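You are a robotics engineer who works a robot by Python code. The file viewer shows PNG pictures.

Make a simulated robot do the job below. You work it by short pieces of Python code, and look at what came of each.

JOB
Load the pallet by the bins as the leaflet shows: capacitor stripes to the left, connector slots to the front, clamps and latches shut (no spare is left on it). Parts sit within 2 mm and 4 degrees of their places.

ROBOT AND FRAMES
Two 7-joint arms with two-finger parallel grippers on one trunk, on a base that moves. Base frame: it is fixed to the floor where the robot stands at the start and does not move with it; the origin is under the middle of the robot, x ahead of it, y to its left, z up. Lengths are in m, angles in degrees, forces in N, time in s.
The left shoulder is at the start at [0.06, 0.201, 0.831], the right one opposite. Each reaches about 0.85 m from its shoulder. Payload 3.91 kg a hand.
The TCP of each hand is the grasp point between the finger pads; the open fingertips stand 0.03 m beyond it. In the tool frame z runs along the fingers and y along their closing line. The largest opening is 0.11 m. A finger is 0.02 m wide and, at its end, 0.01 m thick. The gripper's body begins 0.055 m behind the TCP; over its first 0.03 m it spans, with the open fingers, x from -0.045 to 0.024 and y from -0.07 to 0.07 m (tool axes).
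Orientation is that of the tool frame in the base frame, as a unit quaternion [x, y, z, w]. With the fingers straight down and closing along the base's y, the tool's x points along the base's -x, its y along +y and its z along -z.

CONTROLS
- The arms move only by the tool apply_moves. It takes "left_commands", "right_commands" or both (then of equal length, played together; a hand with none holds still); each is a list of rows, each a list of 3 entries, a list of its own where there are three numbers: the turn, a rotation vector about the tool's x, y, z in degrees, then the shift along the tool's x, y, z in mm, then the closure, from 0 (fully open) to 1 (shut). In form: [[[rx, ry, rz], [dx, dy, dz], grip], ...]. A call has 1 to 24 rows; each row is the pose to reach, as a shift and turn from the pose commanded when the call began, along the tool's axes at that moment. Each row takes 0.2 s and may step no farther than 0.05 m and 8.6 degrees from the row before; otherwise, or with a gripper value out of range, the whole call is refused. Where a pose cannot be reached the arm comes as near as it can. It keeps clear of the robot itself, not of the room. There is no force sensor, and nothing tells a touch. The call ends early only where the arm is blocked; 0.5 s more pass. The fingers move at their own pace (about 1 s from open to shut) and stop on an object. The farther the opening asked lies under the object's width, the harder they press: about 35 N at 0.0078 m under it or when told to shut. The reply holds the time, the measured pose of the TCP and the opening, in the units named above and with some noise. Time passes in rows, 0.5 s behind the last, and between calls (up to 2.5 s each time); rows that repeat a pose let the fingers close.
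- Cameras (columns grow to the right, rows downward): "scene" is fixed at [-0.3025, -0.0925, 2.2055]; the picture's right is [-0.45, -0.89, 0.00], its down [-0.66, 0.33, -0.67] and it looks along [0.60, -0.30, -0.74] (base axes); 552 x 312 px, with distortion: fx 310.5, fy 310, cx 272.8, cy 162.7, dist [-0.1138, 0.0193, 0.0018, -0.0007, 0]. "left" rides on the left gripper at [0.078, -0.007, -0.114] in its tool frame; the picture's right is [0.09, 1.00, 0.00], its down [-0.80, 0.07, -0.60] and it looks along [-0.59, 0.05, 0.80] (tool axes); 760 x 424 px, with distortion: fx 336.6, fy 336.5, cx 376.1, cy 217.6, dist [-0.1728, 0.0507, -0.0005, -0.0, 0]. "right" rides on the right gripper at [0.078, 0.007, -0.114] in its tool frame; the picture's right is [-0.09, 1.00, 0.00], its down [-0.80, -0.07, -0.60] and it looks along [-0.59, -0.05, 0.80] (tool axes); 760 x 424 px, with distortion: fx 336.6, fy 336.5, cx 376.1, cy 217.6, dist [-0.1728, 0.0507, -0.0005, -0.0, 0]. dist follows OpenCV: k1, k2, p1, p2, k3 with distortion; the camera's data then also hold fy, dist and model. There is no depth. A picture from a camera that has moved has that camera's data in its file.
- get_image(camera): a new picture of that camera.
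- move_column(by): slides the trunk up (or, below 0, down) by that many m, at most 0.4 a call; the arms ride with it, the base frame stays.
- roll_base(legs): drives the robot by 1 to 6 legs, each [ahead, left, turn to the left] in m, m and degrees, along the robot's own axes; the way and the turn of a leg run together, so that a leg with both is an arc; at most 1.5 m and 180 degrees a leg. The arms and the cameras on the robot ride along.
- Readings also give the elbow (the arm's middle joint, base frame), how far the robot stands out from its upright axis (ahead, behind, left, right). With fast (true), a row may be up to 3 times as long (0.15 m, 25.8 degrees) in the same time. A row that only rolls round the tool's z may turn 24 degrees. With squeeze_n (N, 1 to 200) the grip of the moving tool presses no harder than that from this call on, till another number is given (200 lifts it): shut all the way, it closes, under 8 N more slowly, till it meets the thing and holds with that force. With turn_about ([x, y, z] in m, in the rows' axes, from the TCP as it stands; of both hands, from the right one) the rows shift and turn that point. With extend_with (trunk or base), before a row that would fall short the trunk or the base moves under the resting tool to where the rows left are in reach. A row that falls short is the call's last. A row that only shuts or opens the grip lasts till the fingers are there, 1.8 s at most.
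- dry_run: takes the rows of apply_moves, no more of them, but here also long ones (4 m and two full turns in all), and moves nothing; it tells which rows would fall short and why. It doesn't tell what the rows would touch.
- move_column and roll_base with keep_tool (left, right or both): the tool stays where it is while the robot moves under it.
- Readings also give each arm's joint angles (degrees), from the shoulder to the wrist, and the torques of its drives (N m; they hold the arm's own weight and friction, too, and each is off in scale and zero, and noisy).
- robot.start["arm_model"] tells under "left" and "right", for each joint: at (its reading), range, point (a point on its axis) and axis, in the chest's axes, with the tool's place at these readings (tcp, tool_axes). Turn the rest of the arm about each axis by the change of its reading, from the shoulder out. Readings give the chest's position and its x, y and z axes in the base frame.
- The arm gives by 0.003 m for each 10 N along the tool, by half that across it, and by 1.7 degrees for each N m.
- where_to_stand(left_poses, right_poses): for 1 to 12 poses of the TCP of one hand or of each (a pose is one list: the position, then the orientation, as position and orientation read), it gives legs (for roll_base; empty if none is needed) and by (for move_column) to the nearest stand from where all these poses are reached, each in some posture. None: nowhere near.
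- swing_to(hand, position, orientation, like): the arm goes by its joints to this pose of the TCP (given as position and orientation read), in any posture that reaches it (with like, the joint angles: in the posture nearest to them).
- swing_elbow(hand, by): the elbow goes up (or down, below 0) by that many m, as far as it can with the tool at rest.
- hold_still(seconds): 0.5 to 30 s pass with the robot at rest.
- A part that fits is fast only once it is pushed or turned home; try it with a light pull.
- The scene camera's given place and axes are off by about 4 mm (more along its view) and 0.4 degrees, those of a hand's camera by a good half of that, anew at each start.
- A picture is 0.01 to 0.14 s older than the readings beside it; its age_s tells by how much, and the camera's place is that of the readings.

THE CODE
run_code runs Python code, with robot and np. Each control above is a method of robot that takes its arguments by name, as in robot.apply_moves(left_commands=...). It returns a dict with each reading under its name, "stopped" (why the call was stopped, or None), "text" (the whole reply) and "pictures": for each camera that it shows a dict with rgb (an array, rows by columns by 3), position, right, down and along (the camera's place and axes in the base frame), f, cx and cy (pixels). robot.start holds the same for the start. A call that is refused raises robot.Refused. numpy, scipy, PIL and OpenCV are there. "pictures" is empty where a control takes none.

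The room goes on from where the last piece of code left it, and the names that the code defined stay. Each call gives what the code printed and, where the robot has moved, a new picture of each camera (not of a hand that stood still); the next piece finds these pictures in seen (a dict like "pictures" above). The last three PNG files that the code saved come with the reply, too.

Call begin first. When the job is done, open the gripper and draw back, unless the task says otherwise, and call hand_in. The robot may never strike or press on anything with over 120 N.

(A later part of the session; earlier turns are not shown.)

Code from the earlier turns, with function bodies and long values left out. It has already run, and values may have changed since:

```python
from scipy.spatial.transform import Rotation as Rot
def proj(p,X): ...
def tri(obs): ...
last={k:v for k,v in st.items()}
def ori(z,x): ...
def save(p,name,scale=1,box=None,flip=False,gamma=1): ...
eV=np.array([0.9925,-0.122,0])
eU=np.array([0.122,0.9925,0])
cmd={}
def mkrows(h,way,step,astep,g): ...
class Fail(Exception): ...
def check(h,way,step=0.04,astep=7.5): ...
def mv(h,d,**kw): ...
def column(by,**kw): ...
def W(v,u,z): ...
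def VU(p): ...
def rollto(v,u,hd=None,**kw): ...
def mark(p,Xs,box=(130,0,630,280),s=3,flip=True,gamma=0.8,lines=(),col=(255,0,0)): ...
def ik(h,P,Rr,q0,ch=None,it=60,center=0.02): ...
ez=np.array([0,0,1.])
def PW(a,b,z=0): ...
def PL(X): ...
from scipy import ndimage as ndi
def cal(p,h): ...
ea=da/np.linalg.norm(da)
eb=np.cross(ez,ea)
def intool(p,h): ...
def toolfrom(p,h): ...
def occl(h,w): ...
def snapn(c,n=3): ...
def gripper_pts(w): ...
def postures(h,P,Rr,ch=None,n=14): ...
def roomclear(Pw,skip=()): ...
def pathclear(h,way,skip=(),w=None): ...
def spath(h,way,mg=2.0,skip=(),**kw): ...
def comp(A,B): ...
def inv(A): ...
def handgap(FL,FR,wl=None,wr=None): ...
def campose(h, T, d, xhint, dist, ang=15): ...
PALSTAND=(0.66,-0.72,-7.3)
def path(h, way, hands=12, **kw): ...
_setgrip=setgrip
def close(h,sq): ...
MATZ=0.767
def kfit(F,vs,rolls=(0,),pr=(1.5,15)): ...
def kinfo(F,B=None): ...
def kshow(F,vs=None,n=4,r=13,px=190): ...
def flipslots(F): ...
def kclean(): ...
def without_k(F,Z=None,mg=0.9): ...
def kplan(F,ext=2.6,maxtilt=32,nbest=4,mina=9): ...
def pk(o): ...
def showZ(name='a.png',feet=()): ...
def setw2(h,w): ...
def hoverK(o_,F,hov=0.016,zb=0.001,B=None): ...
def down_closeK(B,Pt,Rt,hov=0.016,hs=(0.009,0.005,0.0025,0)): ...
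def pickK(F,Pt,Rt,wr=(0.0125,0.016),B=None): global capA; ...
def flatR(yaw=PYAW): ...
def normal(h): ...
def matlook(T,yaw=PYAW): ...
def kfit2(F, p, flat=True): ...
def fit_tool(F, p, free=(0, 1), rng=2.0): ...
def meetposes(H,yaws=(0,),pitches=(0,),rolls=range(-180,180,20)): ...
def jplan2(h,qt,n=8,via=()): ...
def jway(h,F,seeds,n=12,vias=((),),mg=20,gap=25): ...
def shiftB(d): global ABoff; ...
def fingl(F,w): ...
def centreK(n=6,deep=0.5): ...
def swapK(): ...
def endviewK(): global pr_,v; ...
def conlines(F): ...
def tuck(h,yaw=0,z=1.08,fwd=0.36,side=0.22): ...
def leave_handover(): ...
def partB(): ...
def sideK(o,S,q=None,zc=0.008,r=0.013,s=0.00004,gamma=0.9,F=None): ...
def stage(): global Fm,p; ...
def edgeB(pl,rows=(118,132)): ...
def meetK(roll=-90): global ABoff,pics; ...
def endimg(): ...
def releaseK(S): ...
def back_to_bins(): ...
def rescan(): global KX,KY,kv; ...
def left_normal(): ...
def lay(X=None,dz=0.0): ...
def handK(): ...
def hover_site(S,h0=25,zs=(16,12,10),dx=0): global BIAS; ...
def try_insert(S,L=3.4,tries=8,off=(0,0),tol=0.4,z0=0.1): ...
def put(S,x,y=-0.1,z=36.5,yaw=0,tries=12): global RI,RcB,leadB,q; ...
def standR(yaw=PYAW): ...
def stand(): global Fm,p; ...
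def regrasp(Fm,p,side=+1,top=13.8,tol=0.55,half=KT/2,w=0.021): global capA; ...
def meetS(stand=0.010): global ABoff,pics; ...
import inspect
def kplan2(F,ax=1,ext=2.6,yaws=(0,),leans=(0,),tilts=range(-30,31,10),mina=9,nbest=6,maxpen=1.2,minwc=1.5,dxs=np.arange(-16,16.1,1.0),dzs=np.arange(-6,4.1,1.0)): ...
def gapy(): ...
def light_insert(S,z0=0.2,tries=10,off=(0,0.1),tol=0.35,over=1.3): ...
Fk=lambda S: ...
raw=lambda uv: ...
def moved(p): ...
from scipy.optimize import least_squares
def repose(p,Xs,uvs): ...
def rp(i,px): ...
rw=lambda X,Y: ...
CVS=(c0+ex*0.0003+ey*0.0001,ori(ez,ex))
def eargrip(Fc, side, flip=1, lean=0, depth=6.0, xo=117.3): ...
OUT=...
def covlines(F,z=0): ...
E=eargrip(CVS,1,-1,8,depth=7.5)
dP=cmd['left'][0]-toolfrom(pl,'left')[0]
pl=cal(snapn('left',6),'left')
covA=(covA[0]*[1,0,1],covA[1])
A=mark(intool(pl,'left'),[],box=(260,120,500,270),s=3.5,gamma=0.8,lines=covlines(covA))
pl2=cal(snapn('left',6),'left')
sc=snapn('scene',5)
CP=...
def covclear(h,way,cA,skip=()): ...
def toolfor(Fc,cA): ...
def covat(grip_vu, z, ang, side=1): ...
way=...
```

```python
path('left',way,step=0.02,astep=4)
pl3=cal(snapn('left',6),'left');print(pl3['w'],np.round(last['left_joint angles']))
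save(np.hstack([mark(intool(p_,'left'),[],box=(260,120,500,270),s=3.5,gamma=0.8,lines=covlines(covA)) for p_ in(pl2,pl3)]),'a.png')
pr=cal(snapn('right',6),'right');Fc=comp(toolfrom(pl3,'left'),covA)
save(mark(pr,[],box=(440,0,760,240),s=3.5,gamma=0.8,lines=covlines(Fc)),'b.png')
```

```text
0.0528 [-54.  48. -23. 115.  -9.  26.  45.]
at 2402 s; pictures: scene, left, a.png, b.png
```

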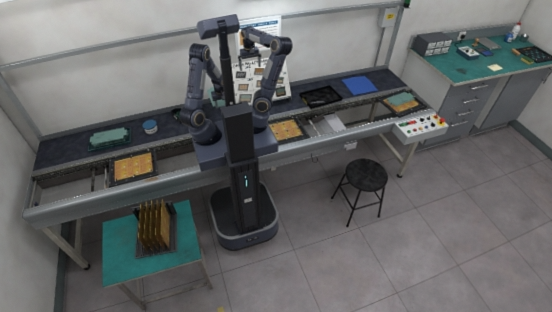

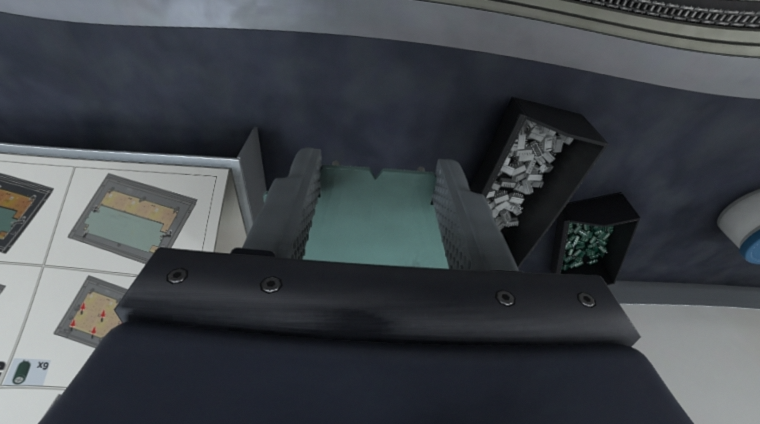

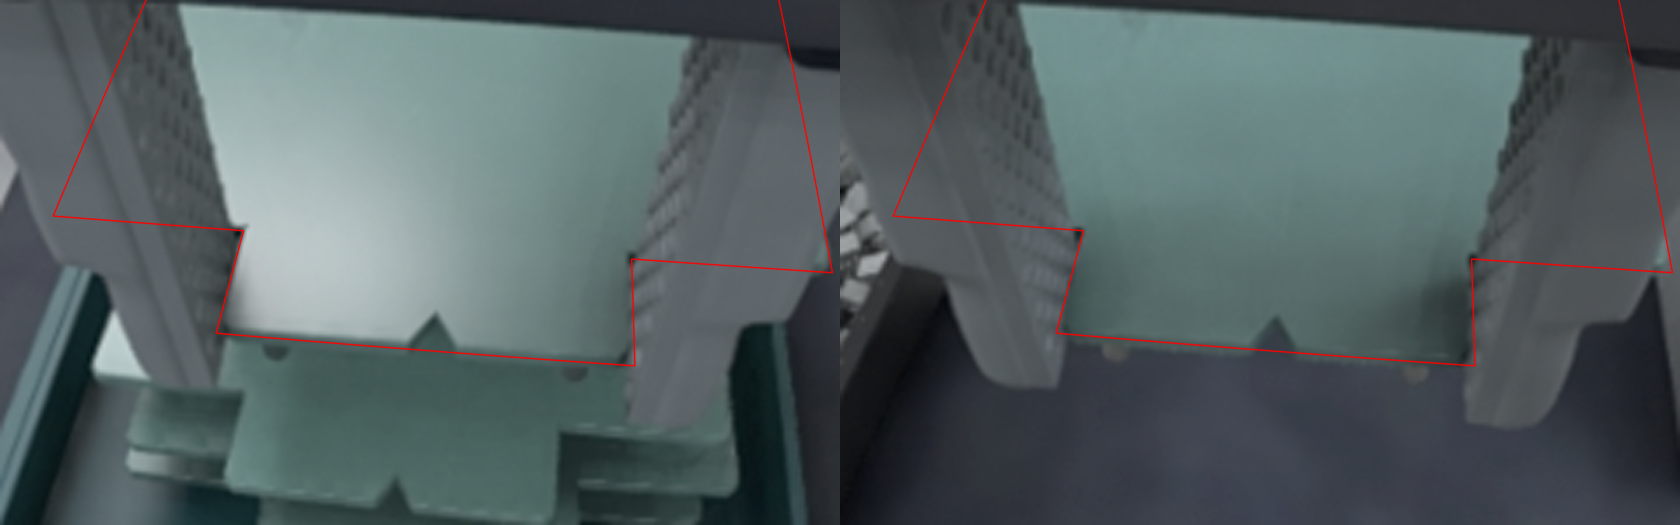

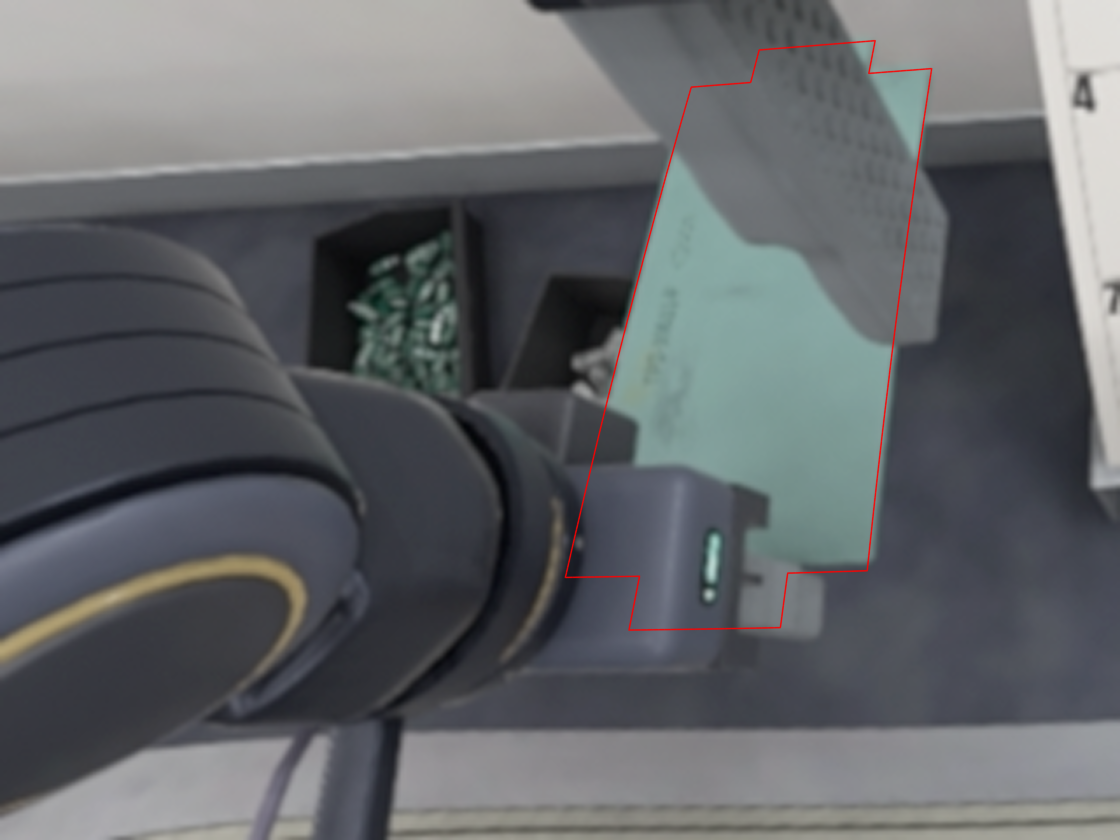

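```python
CVM=covat((1.405,-0.372),MATZ+0.0155,-180);Em=toolfor(CVM,covA)
print(covclear('left',[Em],covA),{k:round(v) for k,v in pathclear('left',[Em],w=0.075).items()})
path('left',[(Em[0]+[0,0,0.02],Em[1])],step=0.015);pl=cal(snapn('left',3),'left');dP=cmd['left'][0]-toolfrom(pl,'left')[0];print(dP*1e3)
path('left',[(Em[0]+[0,0,dP[2]+0.004],Em[1])],step=0.005,free=False);path('left',[(Em[0]+[0,0,dP[2]],Em[1])],step=0.002,free=False)
pl=cal(snapn('left',6),'left');Fc=comp(toolfrom(pl,'left'),covA);print(VU(Fc[0]),Fc[1].apply([0,0,1]))
A=mark(intool(pl,'left'),[],box=(260,120,500,270),s=3.5,gamma=0.8,lines=covlines(covA))
_setgrip('left',w=0.07,squeeze_n=40);pl2=cal(snapn('left',6),'left')
save(np.hstack([A,mark(intool(pl2,'left'),[],box=(260,120,500,270),s=3.5,gamma=0.8,lines=covlines(covA))]),'a.png')
```

```text
{'wall': 30, 'jar': 391, 'leaflet': 53, 'table': 0, 'CB': 132, 'KB': 45} {'wall': 242, 'jar': 403, 'leaflet': 67, 'table': 7, 'CB': 174, 'KB': 67}
[0.4992 0.6679 0.8138]
[ 1.5216 -0.371   0.7837] [-0.0018  0.0026  1.    ]
at 2407 s; pictures: scene, left, a.png
```

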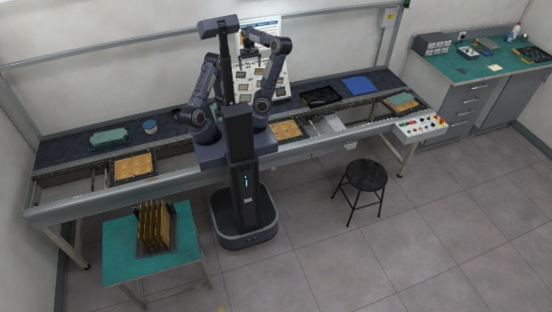

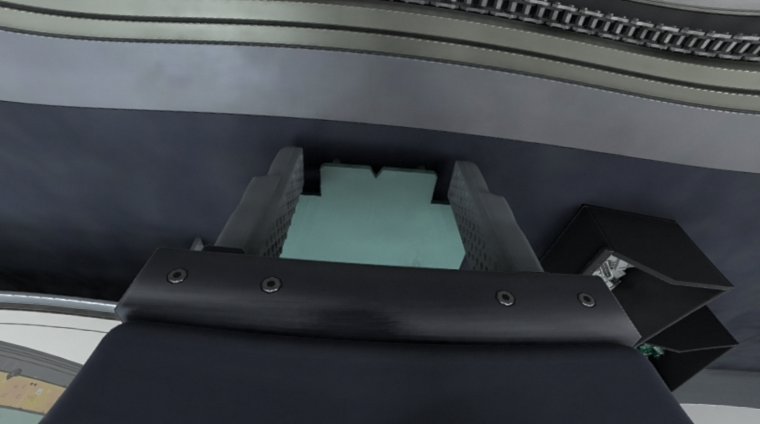

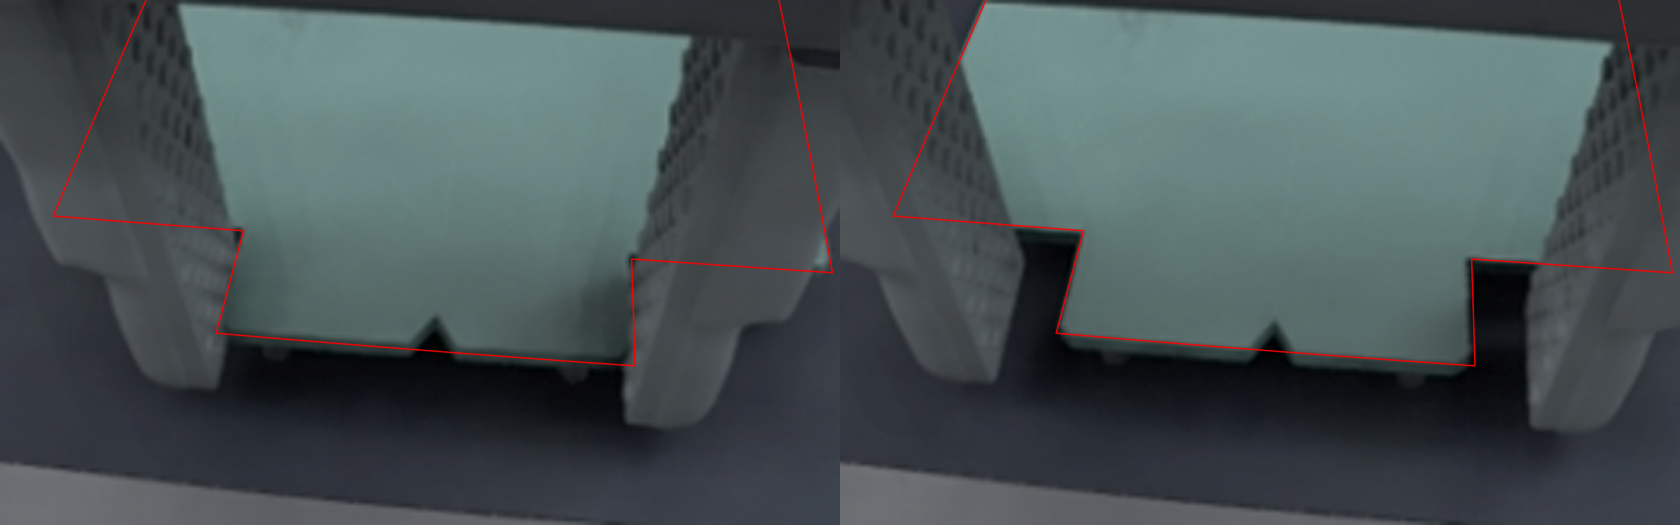

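```python
CVM=(np.r_[Fc[0][:2],MATZ+0.0155],ori(ez,Fc[1].apply([1,0,0])*[1,1,0]))
mv('left',[0,0,0.015],step=0.005,free=False);mv('left',[0,0,0.04])
E=eargrip(CVM,-1,1,0,depth=7.5)
spath('left',[(E[0]+[0,0,0.055],E[1]),(E[0]+[0,0,0.022],E[1])],step=0.025)
pl=cal(snapn('left',6),'left')
save(mark(pl,[],box=(220,0,540,240),s=4,gamma=0.8,lines=covlines(CVM)+fingl(toolfrom(pl,'left'),pl['w'])),'a.png');print(np.round(last['left_joint angles']))
```

```text
[-22.  83. -13.  48.  -8.  55.  25.]
at 2412 s; pictures: scene, left, a.png
```

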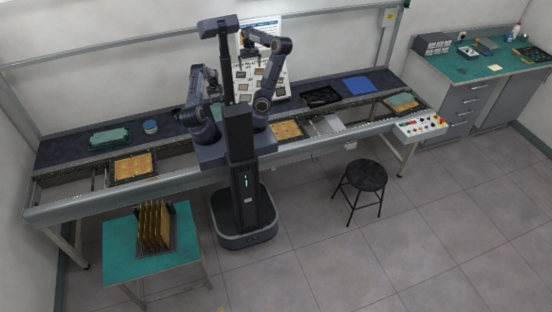

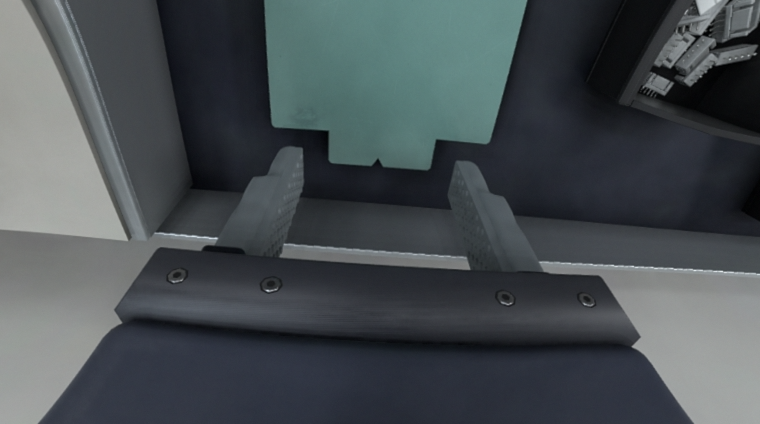

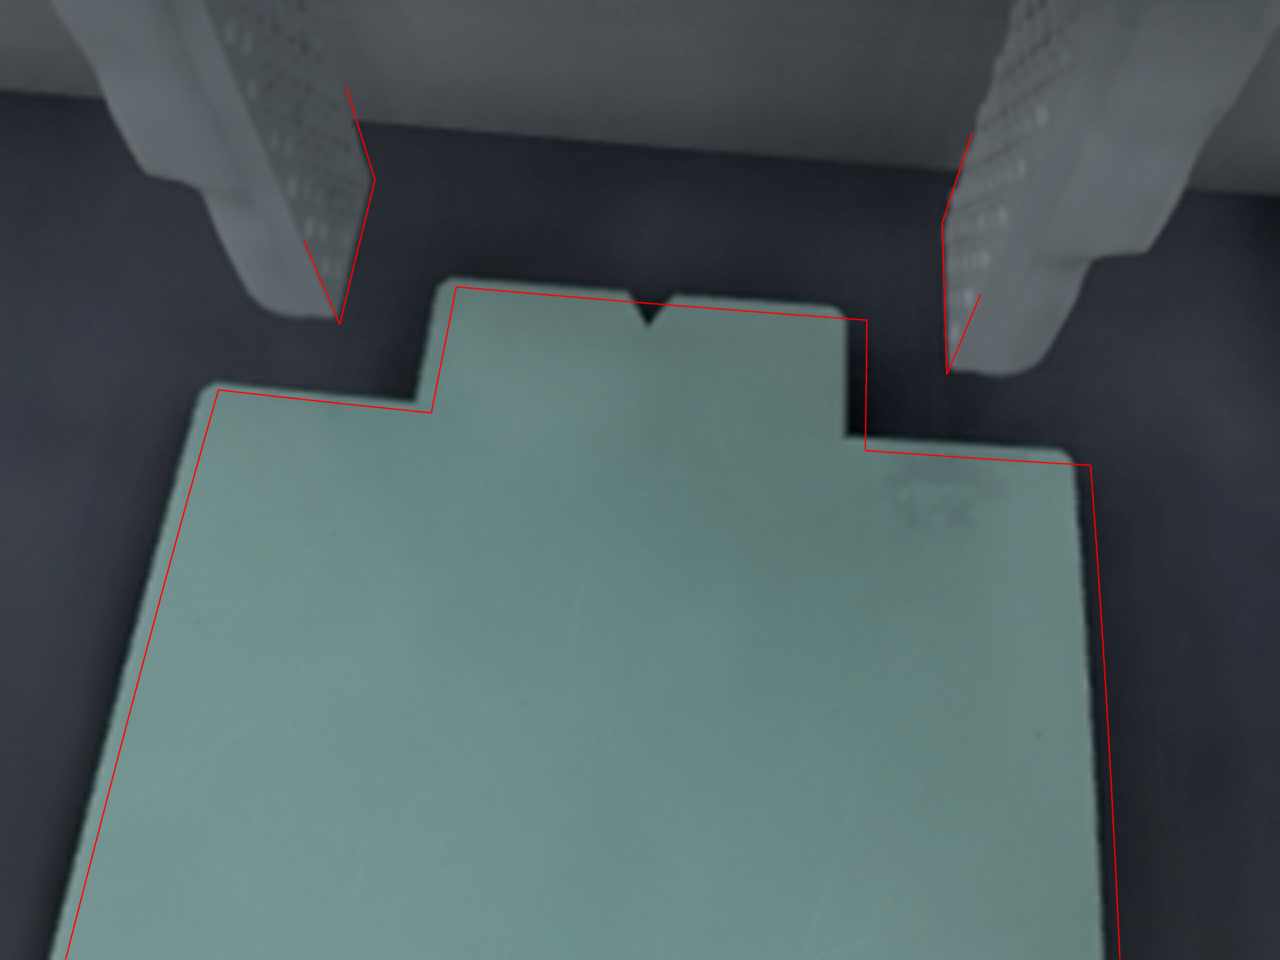

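```python
TH=2.0;_S=[];_N=[]
for a,b in zip(OUT[:-1],OUT[1:]):
    L=np.linalg.norm(b-a);t=(b-a)/L;n=np.array([t[1],-t[0]])
    for s in np.arange(3.5,L-3.4,1.5 if L<60 else 3):
        X=a+t*s
        if abs(X[0])>122 and abs(X[1])<4.5: continue
        _S.append(X);_N.append(n)
_S=np.array(_S);_N=np.array(_N)
def covedges(F,p,srch=6,thr=2.5):
    g=p.get('rgbf',p['rgb']).astype(float);g=ndi.gaussian_filter(g[...,1]-0.6*g[...,0],0.6);oc=occl(p['h'],p['w']) if 'h' in p else np.zeros(g.shape,bool)
    cam=F[1].inv().apply(p['position']-F[0])*1e3;z=np.where(((cam[:2]-_S)*_N).sum(1)>0,-TH,0);z=z if cam[2]>0 else -TH-z;Xl=np.c_[_S,z]*1e-3
    X=F[0]+F[1].apply(Xl);ok=((X-p['position'])@p['along'])>0.05
    uv=proj(p,X);ut=proj(p,X+F[1].apply(np.c_[-_N[:,1],_N[:,0],0*z])*1e-3)-uv;un=proj(p,X+F[1].apply(np.c_[_N,0*z])*1e-3)-uv
    nn=np.c_[ut[:,1],-ut[:,0]];nn/=np.linalg.norm(nn,axis=1)[:,None];nn*=np.sign((nn*un).sum(1))[:,None]
    ss_=np.arange(-srch-1,srch+1.01,0.25);Q=uv[:,None]+ss_[None,:,None]*nn[:,None]
    ok&=(Q[...,0].min(1)>2)&(Q[...,0].max(1)<757)&(Q[...,1].min(1)>2)&(Q[...,1].max(1)<421)
    ok&=ndi.map_coordinates(oc.astype(float),[Q[...,1],Q[...,0]],order=0,mode='nearest').max(1)<0.5
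    V=ndi.map_coordinates(g,[Q[...,1],Q[...,0]],order=3,mode='nearest');D=-(V[:,4:]-V[:,:-4]);k=D.argmax(1);i=np.arange(len(k));ok&=(k>1)&(k<D.shape[1]-2)&(D.max(1)>thr)
    k=np.clip(k,1,D.shape[1]-2);fr=0.5*(D[i,k-1]-D[i,k+1])/np.minimum(D[i,k-1]-2*D[i,k]+D[i,k+1],-1e-6);d=ss_[2:-2][k]+fr*0.25
    return Xl[ok],(uv+d[:,None]*nn)[ok],nn[ok]
def fitcov(F,ps,sig=(5,5,0.01,0.01,0.01,20),piv=(0,0,0),srch=(7,3,2),verbose=True):
    # sig: prior in mm (3) and mrad (3), in the cover's axes, about the point piv (mm)
    pv=np.array(piv)*1e-3;sig=np.array(sig,float)
    def mk(x):
        R=F[1]*Rot.from_rotvec(x[3:]*1e-3);return F[0]+F[1].apply(pv+x[:3]*1e-3)-R.apply(pv),R
    x=np.zeros(6)
    for s in srch:
        M=[covedges(mk(x),p,s) for p in ps]
        def res(y):
            G=mk(y*sig);return np.concatenate([((proj(p,G[0]+G[1].apply(Xl))-uv)*nn).sum(1)/0.5 for p,(Xl,uv,nn) in zip(ps,M) if len(Xl)]+[y*0.7])
        r=least_squares(res,x/sig,loss='soft_l1');x=r.x*sig
    if verbose: print('fitcov',[len(m[0]) for m in M],x.round(2),round(float(np.median(np.abs(r.fun[:-6])))*0.5,2))
    return mk(x)
CVM=fitcov(CVM,[pl],sig=(5,5,1,0.01,0.01,20),piv=(-110,0,0))
E=eargrip(CVM,-1,1,0,depth=7.5);dP=cmd['left'][0]-toolfrom(pl,'left')[0]
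path('left',[(E[0]+dP+[0,0,0.012],E[1])],step=0.005,free=False);pl=cal(snapn('left',6),'left');CVM=fitcov(CVM,[pl],sig=(5,5,1,0.01,0.01,20),piv=(-110,0,0))
E=eargrip(CVM,-1,1,0,depth=7.5);dP=0.5*dP+0.5*(cmd['left'][0]-toolfrom(pl,'left')[0]);print((toolfrom(pl,'left')[0]-E[0])*1e3)
path('left',[(E[0]+dP,E[1])],step=0.003,free=False);pl=cal(snapn('left',6),'left');CVM=fitcov(CVM,[pl],sig=(5,5,1,0.01,0.01,20),piv=(-110,0,0))
covA=comp(inv(toolfrom(pl,'left')),CVM);print(covA[0]*1e3,covA[1].as_matrix().round(4))
save(mark(pl,[],box=(220,0,540,240),s=4,gamma=0.8,lines=covlines(CVM)+fingl(toolfrom(pl,'left'),pl['w'])),'a.png')
```

```text
fitcov [111] [-1.36 -2.32  0.04  0.    0.    9.12] 0.09
fitcov [93] [-0.13  0.4   0.72  0.   -0.   -2.3 ] 0.08
[-0.4655  0.8538 10.9385]
fitcov [90] [-0.28 -0.72 -0.98  0.   -0.    2.72] 0.09
[116.9889  -0.1858  21.6749] [[ 1.     -0.0024 -0.0014]
 [-0.0024 -1.      0.0021]
 [-0.0014 -0.0021 -1.    ]]
code27:11: RuntimeWarning: invalid value encountered in cast
  cv2.polylines(a,[(f(L)*16).astype(np.int32)],False,col,1,cv2.LINE_AA,4)
at 2414 s; pictures: scene, left, a.png
```

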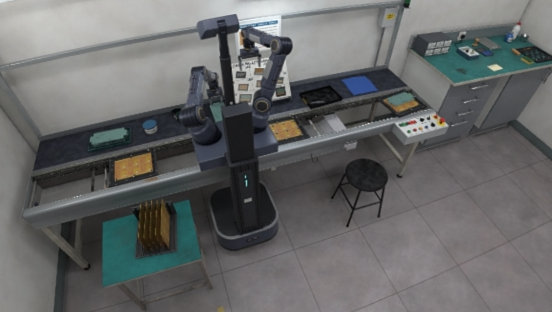

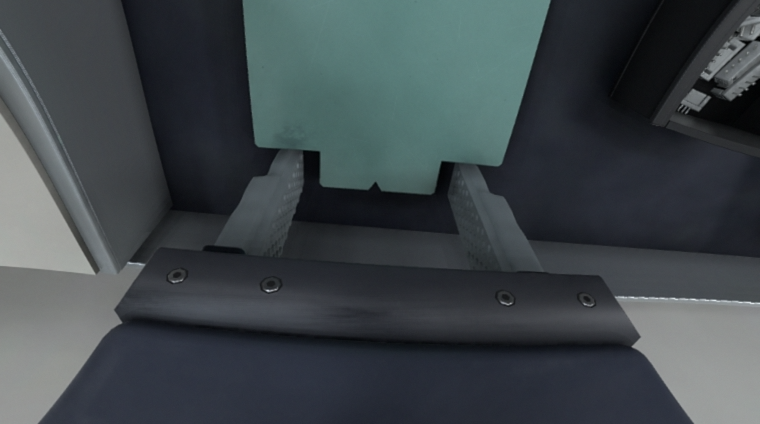

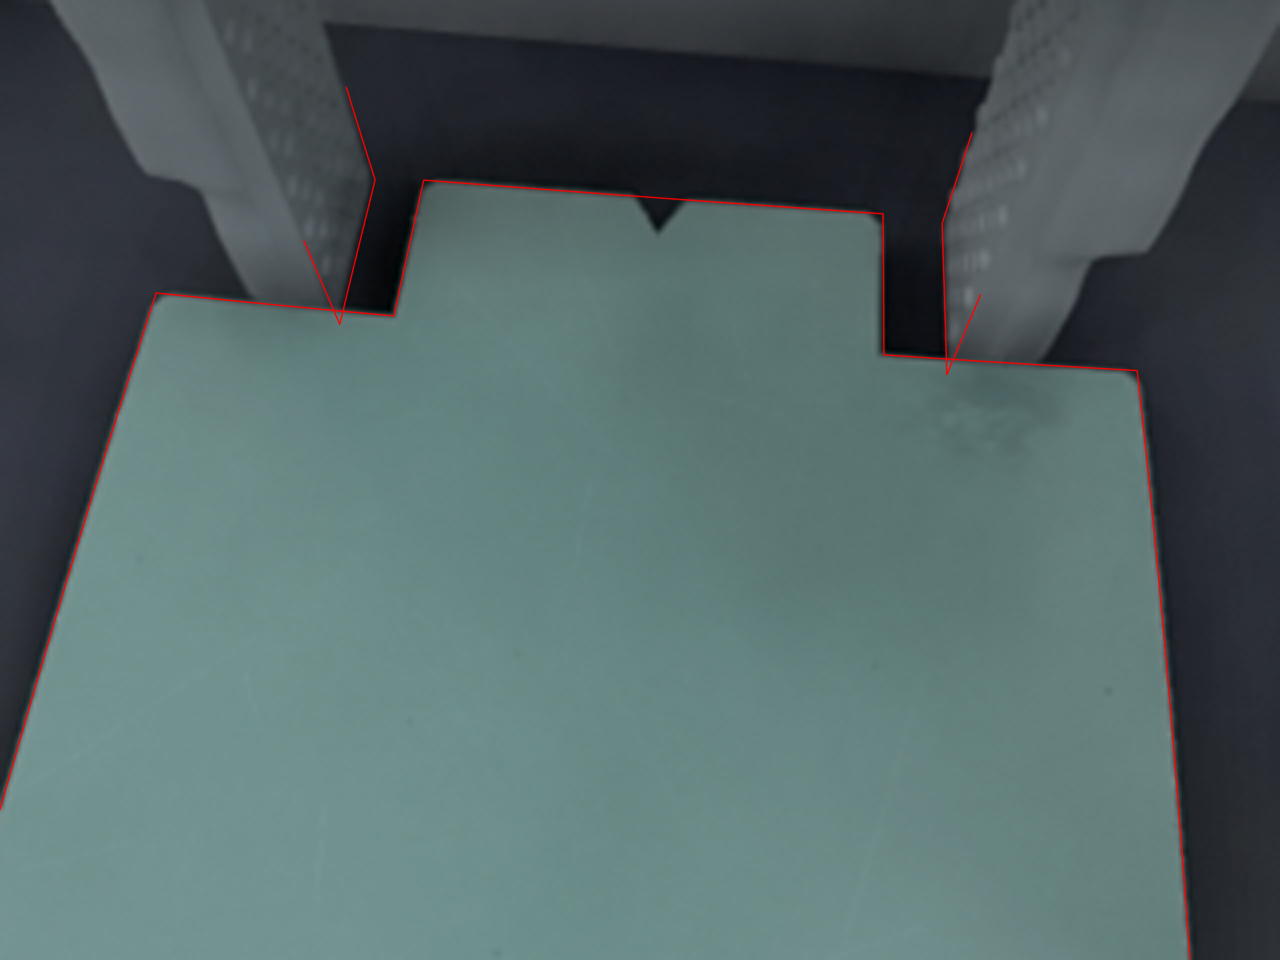

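```python
print(_setgrip('left',w=0.059,squeeze_n=60));print(close('left',60))
pl=cal(snapn('left',6),'left');covA=fitcov(covA,[intool(pl,'left')],sig=(3,3,1,0.01,0.01,20),piv=(-110,0,0));print(covA[0]*1e3,covA[1].as_matrix().round(4))
mv('left',[0,0,0.012],step=0.002,free=False);mv('left',[0,0,0.05],step=0.01,free=False);mv('left',[0,0,0.10]-0.05*eV,step=0.02)
pl2=cal(snapn('left',6),'left');print(pl2['w']);c2=fitcov(covA,[intool(pl2,'left')],sig=(3,3,1,10,30,20),piv=(-110,0,0));c1=fitcov(covA,[intool(pl,'left')],sig=(3,3,1,10,30,20),piv=(-110,0,0))
print(VU(cmd['left'][0]),VU(cmd['right'][0]))
```

```text
0.0589
0.053
fitcov [84] [ 0.28  0.26 -0.43  0.    0.   -1.13] 0.08
[117.2664  -0.3247  22.103 ] [[ 1.     -0.0013 -0.0014]
 [-0.0013 -1.      0.0021]
 [-0.0014 -0.0021 -1.    ]]
0.053
fitcov [69] [ -2.35   2.32   0.23 -96.44  13.19  -4.32] 0.24
fitcov [84] [ 0.13 -0.02  0.21  1.94  5.02 -0.88] 0.05
[ 1.5897 -0.37    0.966 ] [ 1.392  -0.5823  1.2021]
at 2422 s; pictures: scene, left
```

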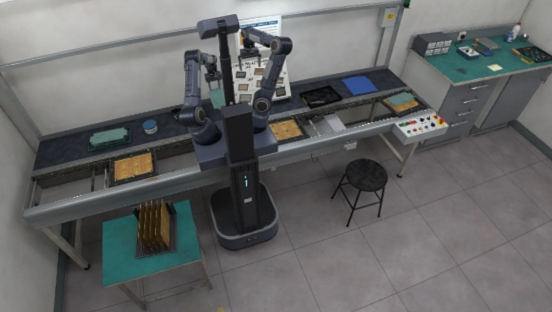

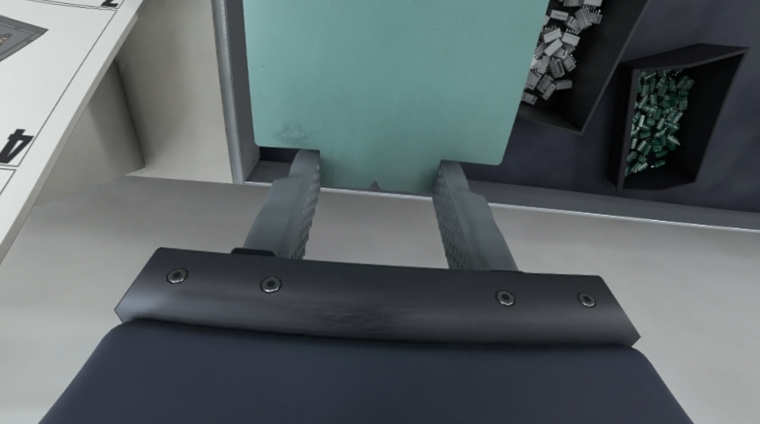

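```python
rollto(0.78,-0.37,-7.0);Fc=comp(cmd['left'],covA);print(VU(cmd['left'][0]),covclear('left',[(cmd['left'][0]+[0,0,0.001],cmd['left'][1])],covA))
rollto(*PALSTAND);print(VU(cmd['left'][0]),VU(cmd['right'][0]),last['chest position'],last['left_width'])
pl2=cal(snapn('left',6),'left')
save(mark(intool(pl2,'left'),[],box=(220,0,540,240),s=3,gamma=0.8,lines=[l for l in covlines(covA) if l[:,0].max()<0.11]),'a.png')
```

```text
[ 1.3416 -0.3815  0.9646] {'wall': 346, 'jar': 448, 'leaflet': 137, 'table': 161, 'CB': 277, 'KB': 137}
[ 1.2138 -0.7263  0.9646] [ 1.0161 -0.9384  1.2024] [0.5642, -0.7912, 1.1281] 0.053
at 2426 s; pictures: scene, right, left, a.png
```

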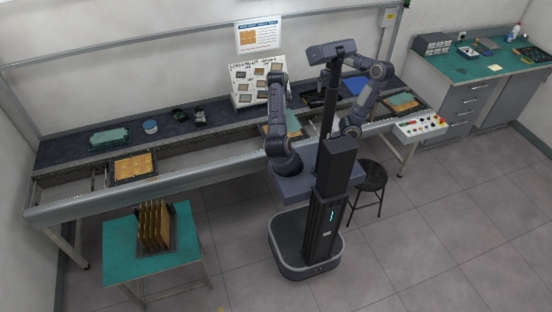

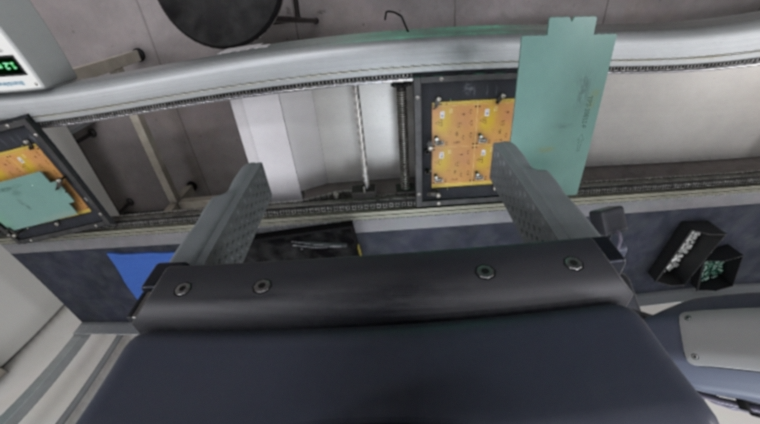

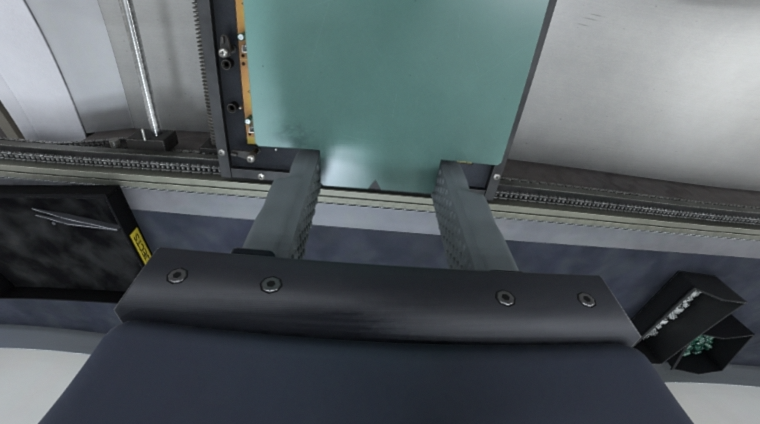

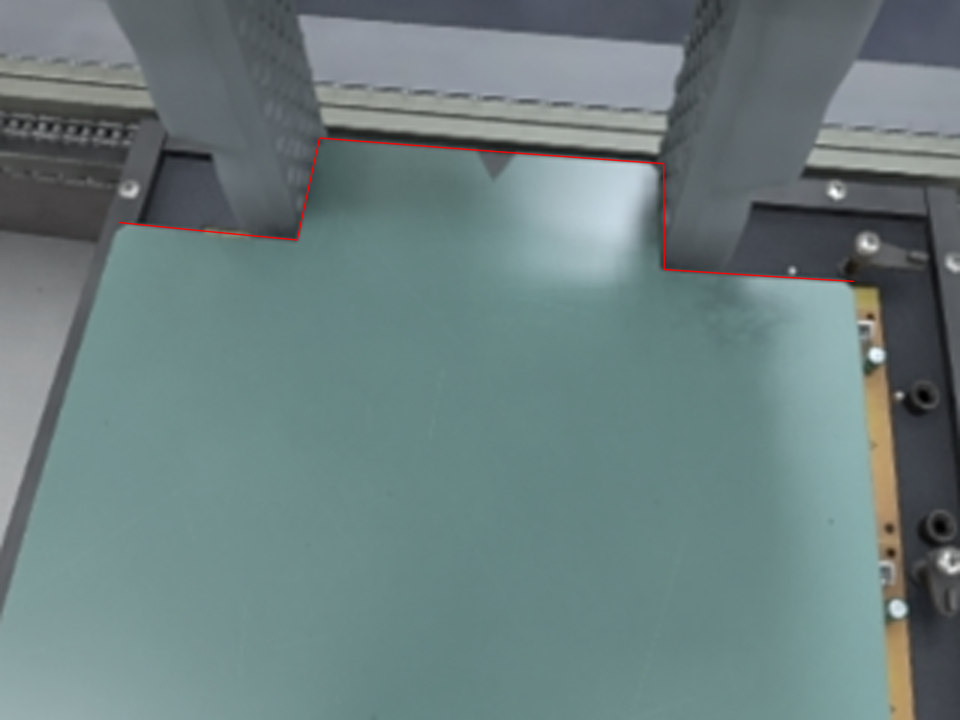

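```python
CVT=(PW(0.0108,0.022,0.0155),ori(ez,Rot.from_euler('z',0.85,degrees=True).apply(ea)))
Et=toolfor(CVT,covA);print(VU(Et[0]),[(m_,np.round(q_).astype(int).tolist()) for m_,q_ in postures('left',*Et)[:3]])
way=[(Et[0]+[0,0,0.23],Et[1])]
print(covclear('left',way,covA),check('left',way),handgap(way[0],cmd['right']))
mv('right',0.12*ea)
path('left',way,step=0.02,astep=4)
column(1.01-last['chest position'][2]);Fc=comp(cmd['left'],covA);print(PL(Fc[0]),np.round(last['left_joint angles']),VU(cmd['right'][0]))
```

```text
[ 1.2247 -0.6288  0.7985] [(44, [-11, 74, -6, 69, -21, 42, 115]), (40, [-23, 78, -30, 69, 15, 41, 94]), (37, [13, 81, 37, 69, 108, -61, -42])]
{'wall': 431, 'jar': 759, 'leaflet': 191, 'table': 162, 'CB': 454, 'KB': 420} every row is in reach 227.00290478738057
[0.0119 0.0222 0.1261] [-35.  54. -36.  71.   9.  65.  97.] [ 1.0147 -1.0568  1.0839]
at 2436 s; pictures: scene, right, left
```

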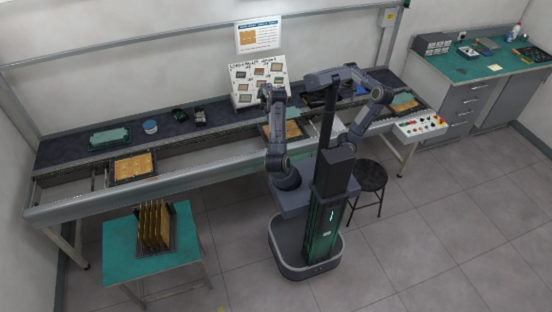

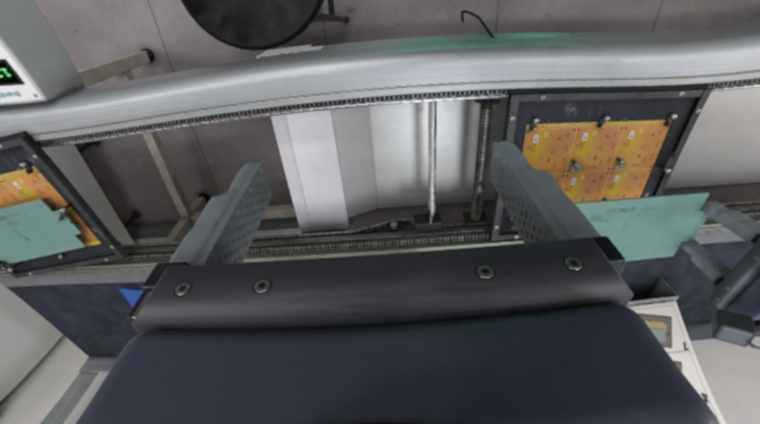

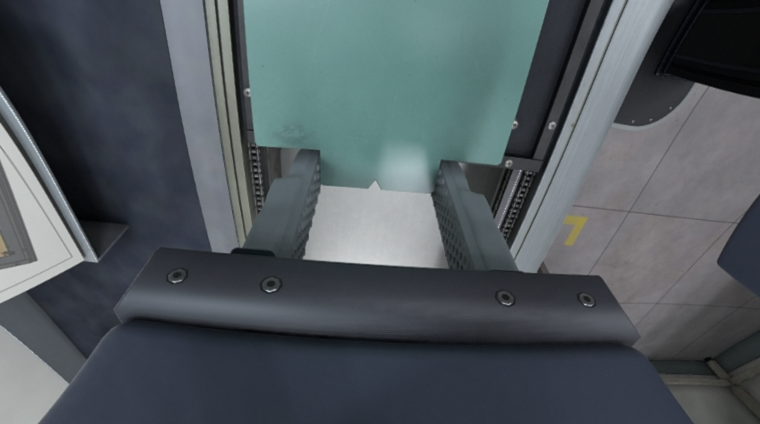

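```python
mv('left',[0,0,0.07]);Fc=comp(cmd['left'],covA)
from scipy.spatial import cKDTree
gx_,gy_=np.meshgrid(np.arange(-123,124,6),np.arange(-55,56,5.5));CG=np.vstack([np.c_[gx_.ravel(),gy_.ravel(),np.full(gx_.size,z)] for z in(0,-15)])*1e-3
def covgap(E,Fc=None,w=110):
    Fc=Fc or comp(cmd['left'],covA);return round(cKDTree(Fc[0]+Fc[1].apply(CG)).query(E[0]+E[1].apply(gripper_pts(w))*1e-3)[0].min()*1e3)
def rview(T,yaw,el,dist,ang=16):
    hd=np.cos(np.radians(yaw))*eb-np.sin(np.radians(yaw))*ea;return campose('right',T,hd*np.cos(np.radians(el))-ez*np.sin(np.radians(el)),-ez,dist,ang)
Tu=Fc[0]+0.04*ea-0.01*ez
for yaw in(90,60,35,10):
  for el,dist in((-22,0.28),(-14,0.28)):
    E=rview(Tu,yaw,el,dist,20);print(yaw,el,covgap(E),round(min(roomclear(E[0]+E[1].apply(gripper_pts(110))*1e-3).values())),round(handgap(cmd['left'],E)),[(m_,np.round(q_).astype(int).tolist()) for m_,q_ in postures('right',*E)[:2]])
print(np.round(last['right_joint angles']))
```

```text
90 -22 33 45 225 [(33, [50, 79, 65, 59, 6, 82, -103]), (28, [41, 68, 36, 59, 34, 87, -117])]
90 -14 33 82 215 [(35, [49, 72, 64, 61, 4, 80, -100]), (29, [37, 61, 30, 61, 34, 86, -116])]
60 -22 48 45 211 [(45, [38, 45, 10, 106, -100, -70, 21]), (43, [76, 75, 71, 106, 17, 32, -118])]
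60 -14 48 82 201 [(44, [29, 36, 1, 108, -100, -68, 28]), (44, [50, 40, 29, 108, -112, -54, 32])]
35 -22 34 45 194 [(18, [43, 45, 21, 134, -60, -67, -22]), (18, [83, 86, 71, 134, -30, -20, -83])]
35 -14 34 82 186 [(15, [-104, -62, -112, 137, -30, -27, -61]), (15, [36, 33, 18, 137, -54, -58, -14])]
10 -22 50 45 153 [(8, [-76, 97, -56, 144, -148, 83, -122]), (8, [42, 83, 48, 144, -27, -97, -80])]
10 -14 51 82 143 [(5, [-3, 46, 14, 147, 7, -95, -29]), (5, [-36, 47, -20, 147, 13, -90, -3])]
[-60.  -4. -63.  97. -24.  84.  -1.]
at 2437 s; pictures: scene, left
```

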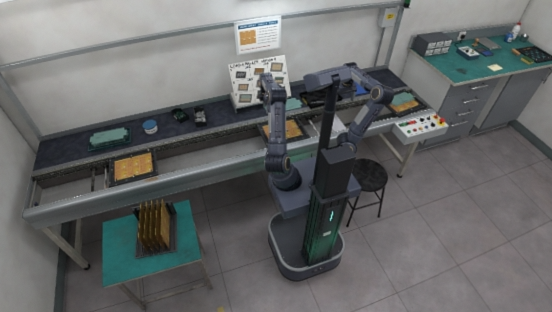

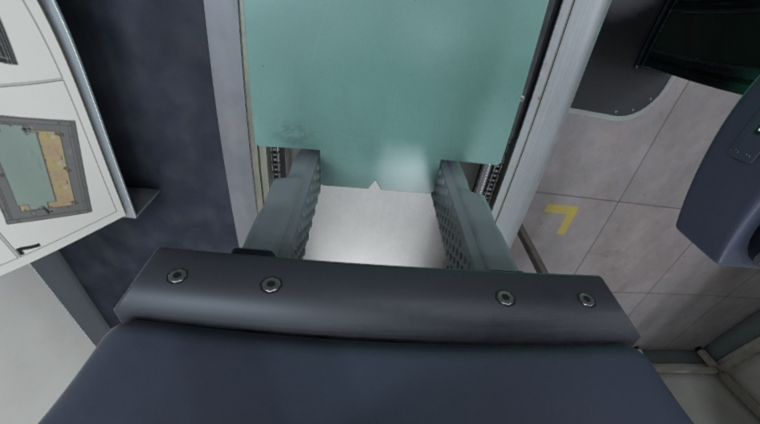

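```python
def cpath(way,mg=20,**kw):
    g=min(covgap(E_) for E_ in mkrows('right',way,0.015,6,0))
    if g<mg: raise Fail(f'cover gap {g}')
    spath('right',way,**kw)
E0=rview(Tu,88,-14,0.37,20);qt=ik('right',*E0,np.array([37,61,30,61,34,86,-116.]))[0];pl_=jplan2('right',qt,12);print([(x[2],covgap(x[1])) for x in pl_])
if min(covgap(x[1]) for x in pl_)>30:
    jway('right',E0,[qt]);us=[]
    for way in([rview(Tu,88,-22,0.285,20)],[rview(Tu,75,-22,0.30,20),rview(Tu,55,-22,0.28,20)]):
        cpath(way,step=0.025);us.append(cal(snapn('right',8),'right'))
    save(np.vstack([mark(p_,[],box=(220,40,540,210),s=4,gamma=0.6) for p_ in us]),'a.png')
```

```text
[(301, 206), (301, 189), (292, 166), (264, 139), (227, 111), (188, 83), (152, 59), (125, 52), (111, 48), (112, 51), (86, 72), (63, 119)]
at 2447 s; pictures: scene, right, a.png
```

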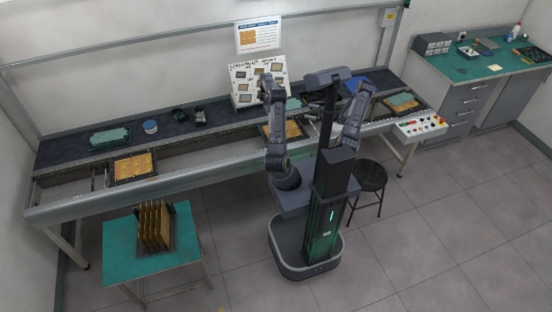

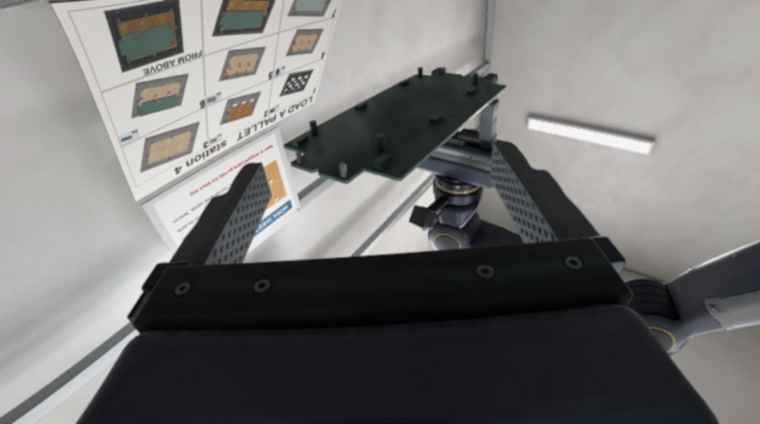

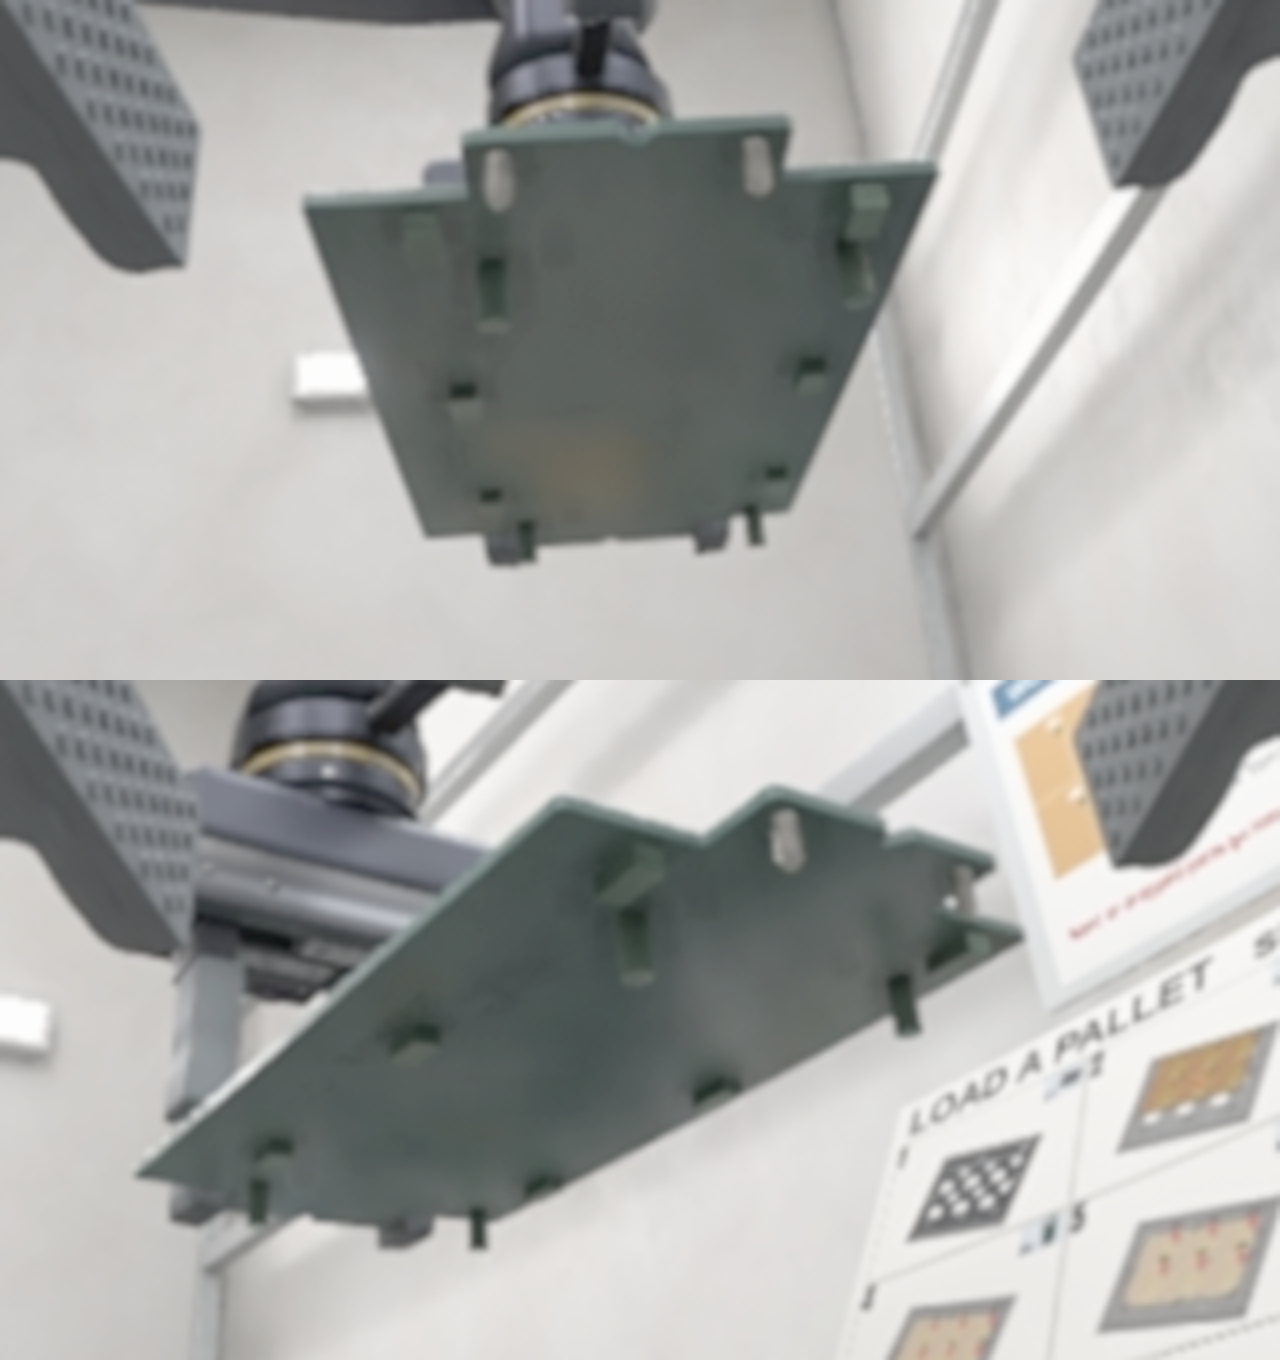

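```python
src=inspect.getsource(covedges).replace("g[...,1]-0.6*g[...,0]","g@np.array(p.get('feat',(-0.6,1,0)),float)").replace(";z=z if cam[2]>0 else -TH-z",";z=z if cam[2]>0 else -TH-z")
exec(src);Fc=comp(toolfrom(cal(snapn('left',3),'left'),'left'),covA)
ru=lambda X,Y:(540-(X+0.5)/4-0.5,210-(Y+0.5)/4-0.5)
Fu=[];uc=[]
for p_ in us:
    p_['feat']=(-0.5,0,-0.2);F_=fitcov(Fc,[p_],sig=(3,3,3,8,8,8),srch=(5,3,2));Fu.append(F_)
    q_=dict(p_);q_['position']=F_[1].inv().apply(p_['position']-F_[0])
    for k in('right','down','along'): q_[k]=F_[1].inv().apply(p_[k])
    uc.append(q_)
pts={'pinF tip':[(499,209),(790,868-680)],'pinF root':[(497,157),(784,817-680)],'pinB tip':[(761,195),(965,913-680)],'pinB root':[(757,143),(960,873-680)],'legRF':[(493,324),(638,976-680)],'legRB':[(859,300),(907,1030-680)],'legLF':[(527,559),(258,1220-680)],'legLB':[(757,543),(479,1246-680)],'blkRF':[(421,246),(630,888-680)],'blkRB':[(868,222),(958,957-680)],'blkMF':[(463,406),(414,1050-680)],'blkMB':[(812,380),(717,1098-680)]}
for k,L in pts.items():
    X,r=tri([(uc[i],ru(*L[i])) for i in(0,1)]);print(k,(X*1e3).round(1),(PL(CVT[0]+CVT[1].apply(X))*1e3).round(1),r)
save(np.vstack([mark(p_,[],box=(220,40,540,210),s=4,gamma=0.6,lines=covlines(F_,-2)) for p_,F_ in zip(us,Fu)]),'a.png')
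```

```text
fitcov [248] [ 0.73  1.47 -2.28  2.87  5.8   0.99] 0.09
fitcov [250] [-0.92  4.   -2.28  6.79  0.62  2.45] 0.24
pinF tip [117.3 -21.2 -11.1] [128.4   2.6   4.4] [[0.0, 0.1], [0.0, -0.1]]
pinF root [118.  -21.2  -2. ] [129.1   2.5  13.5] [[0.0, 0.2], [0.0, -0.2]]
pinB tip [117.   20.5 -10.6] [127.5  44.3   4.9] [[0.2, 0.8], [-0.0, -0.8]]
pinB root [117.9  21.1  -2.1] [128.4  44.8  13.4] [[-0.0, -0.0], [-0.0, 0.0]]
legRF [ 78.9 -24.3 -13.8] [90.  -1.1  1.7] [[-0.0, -0.0], [-0.0, 0.0]]
legRB [ 78.9  42.7 -13.7] [89.1 65.9  1.8] [[0.1, 0.3], [-0.0, -0.2]]
legLF [-95.9 -24.5 -11.9] [-84.8  -3.9   3.6] [[0.0, 0.3], [0.0, -0.3]]
legLB [-95.9  42.8 -12.5] [-85.7  63.4   3. ] [[0.0, 0.2], [-0.0, -0.2]]
blkRF [ 94.  -35.6  -5.8] [105.3 -12.2   9.7] [[-0.2, -0.8], [-0.0, 0.9]]
blkRB [95.8 42.7 -5.7] [106.   66.1   9.8] [[0.3, 1.1], [-0.0, -1.0]]
blkMF [ 13.7 -34.4  -5. ] [ 25.  -12.2  10.5] [[-0.0, -0.1], [-0.0, 0.1]]
blkMB [15.4 44.4 -5.1] [25.6 66.6 10.4] [[-0.0, -0.1], [0.0, 0.1]]
at 2447 s; pictures: a.png
```

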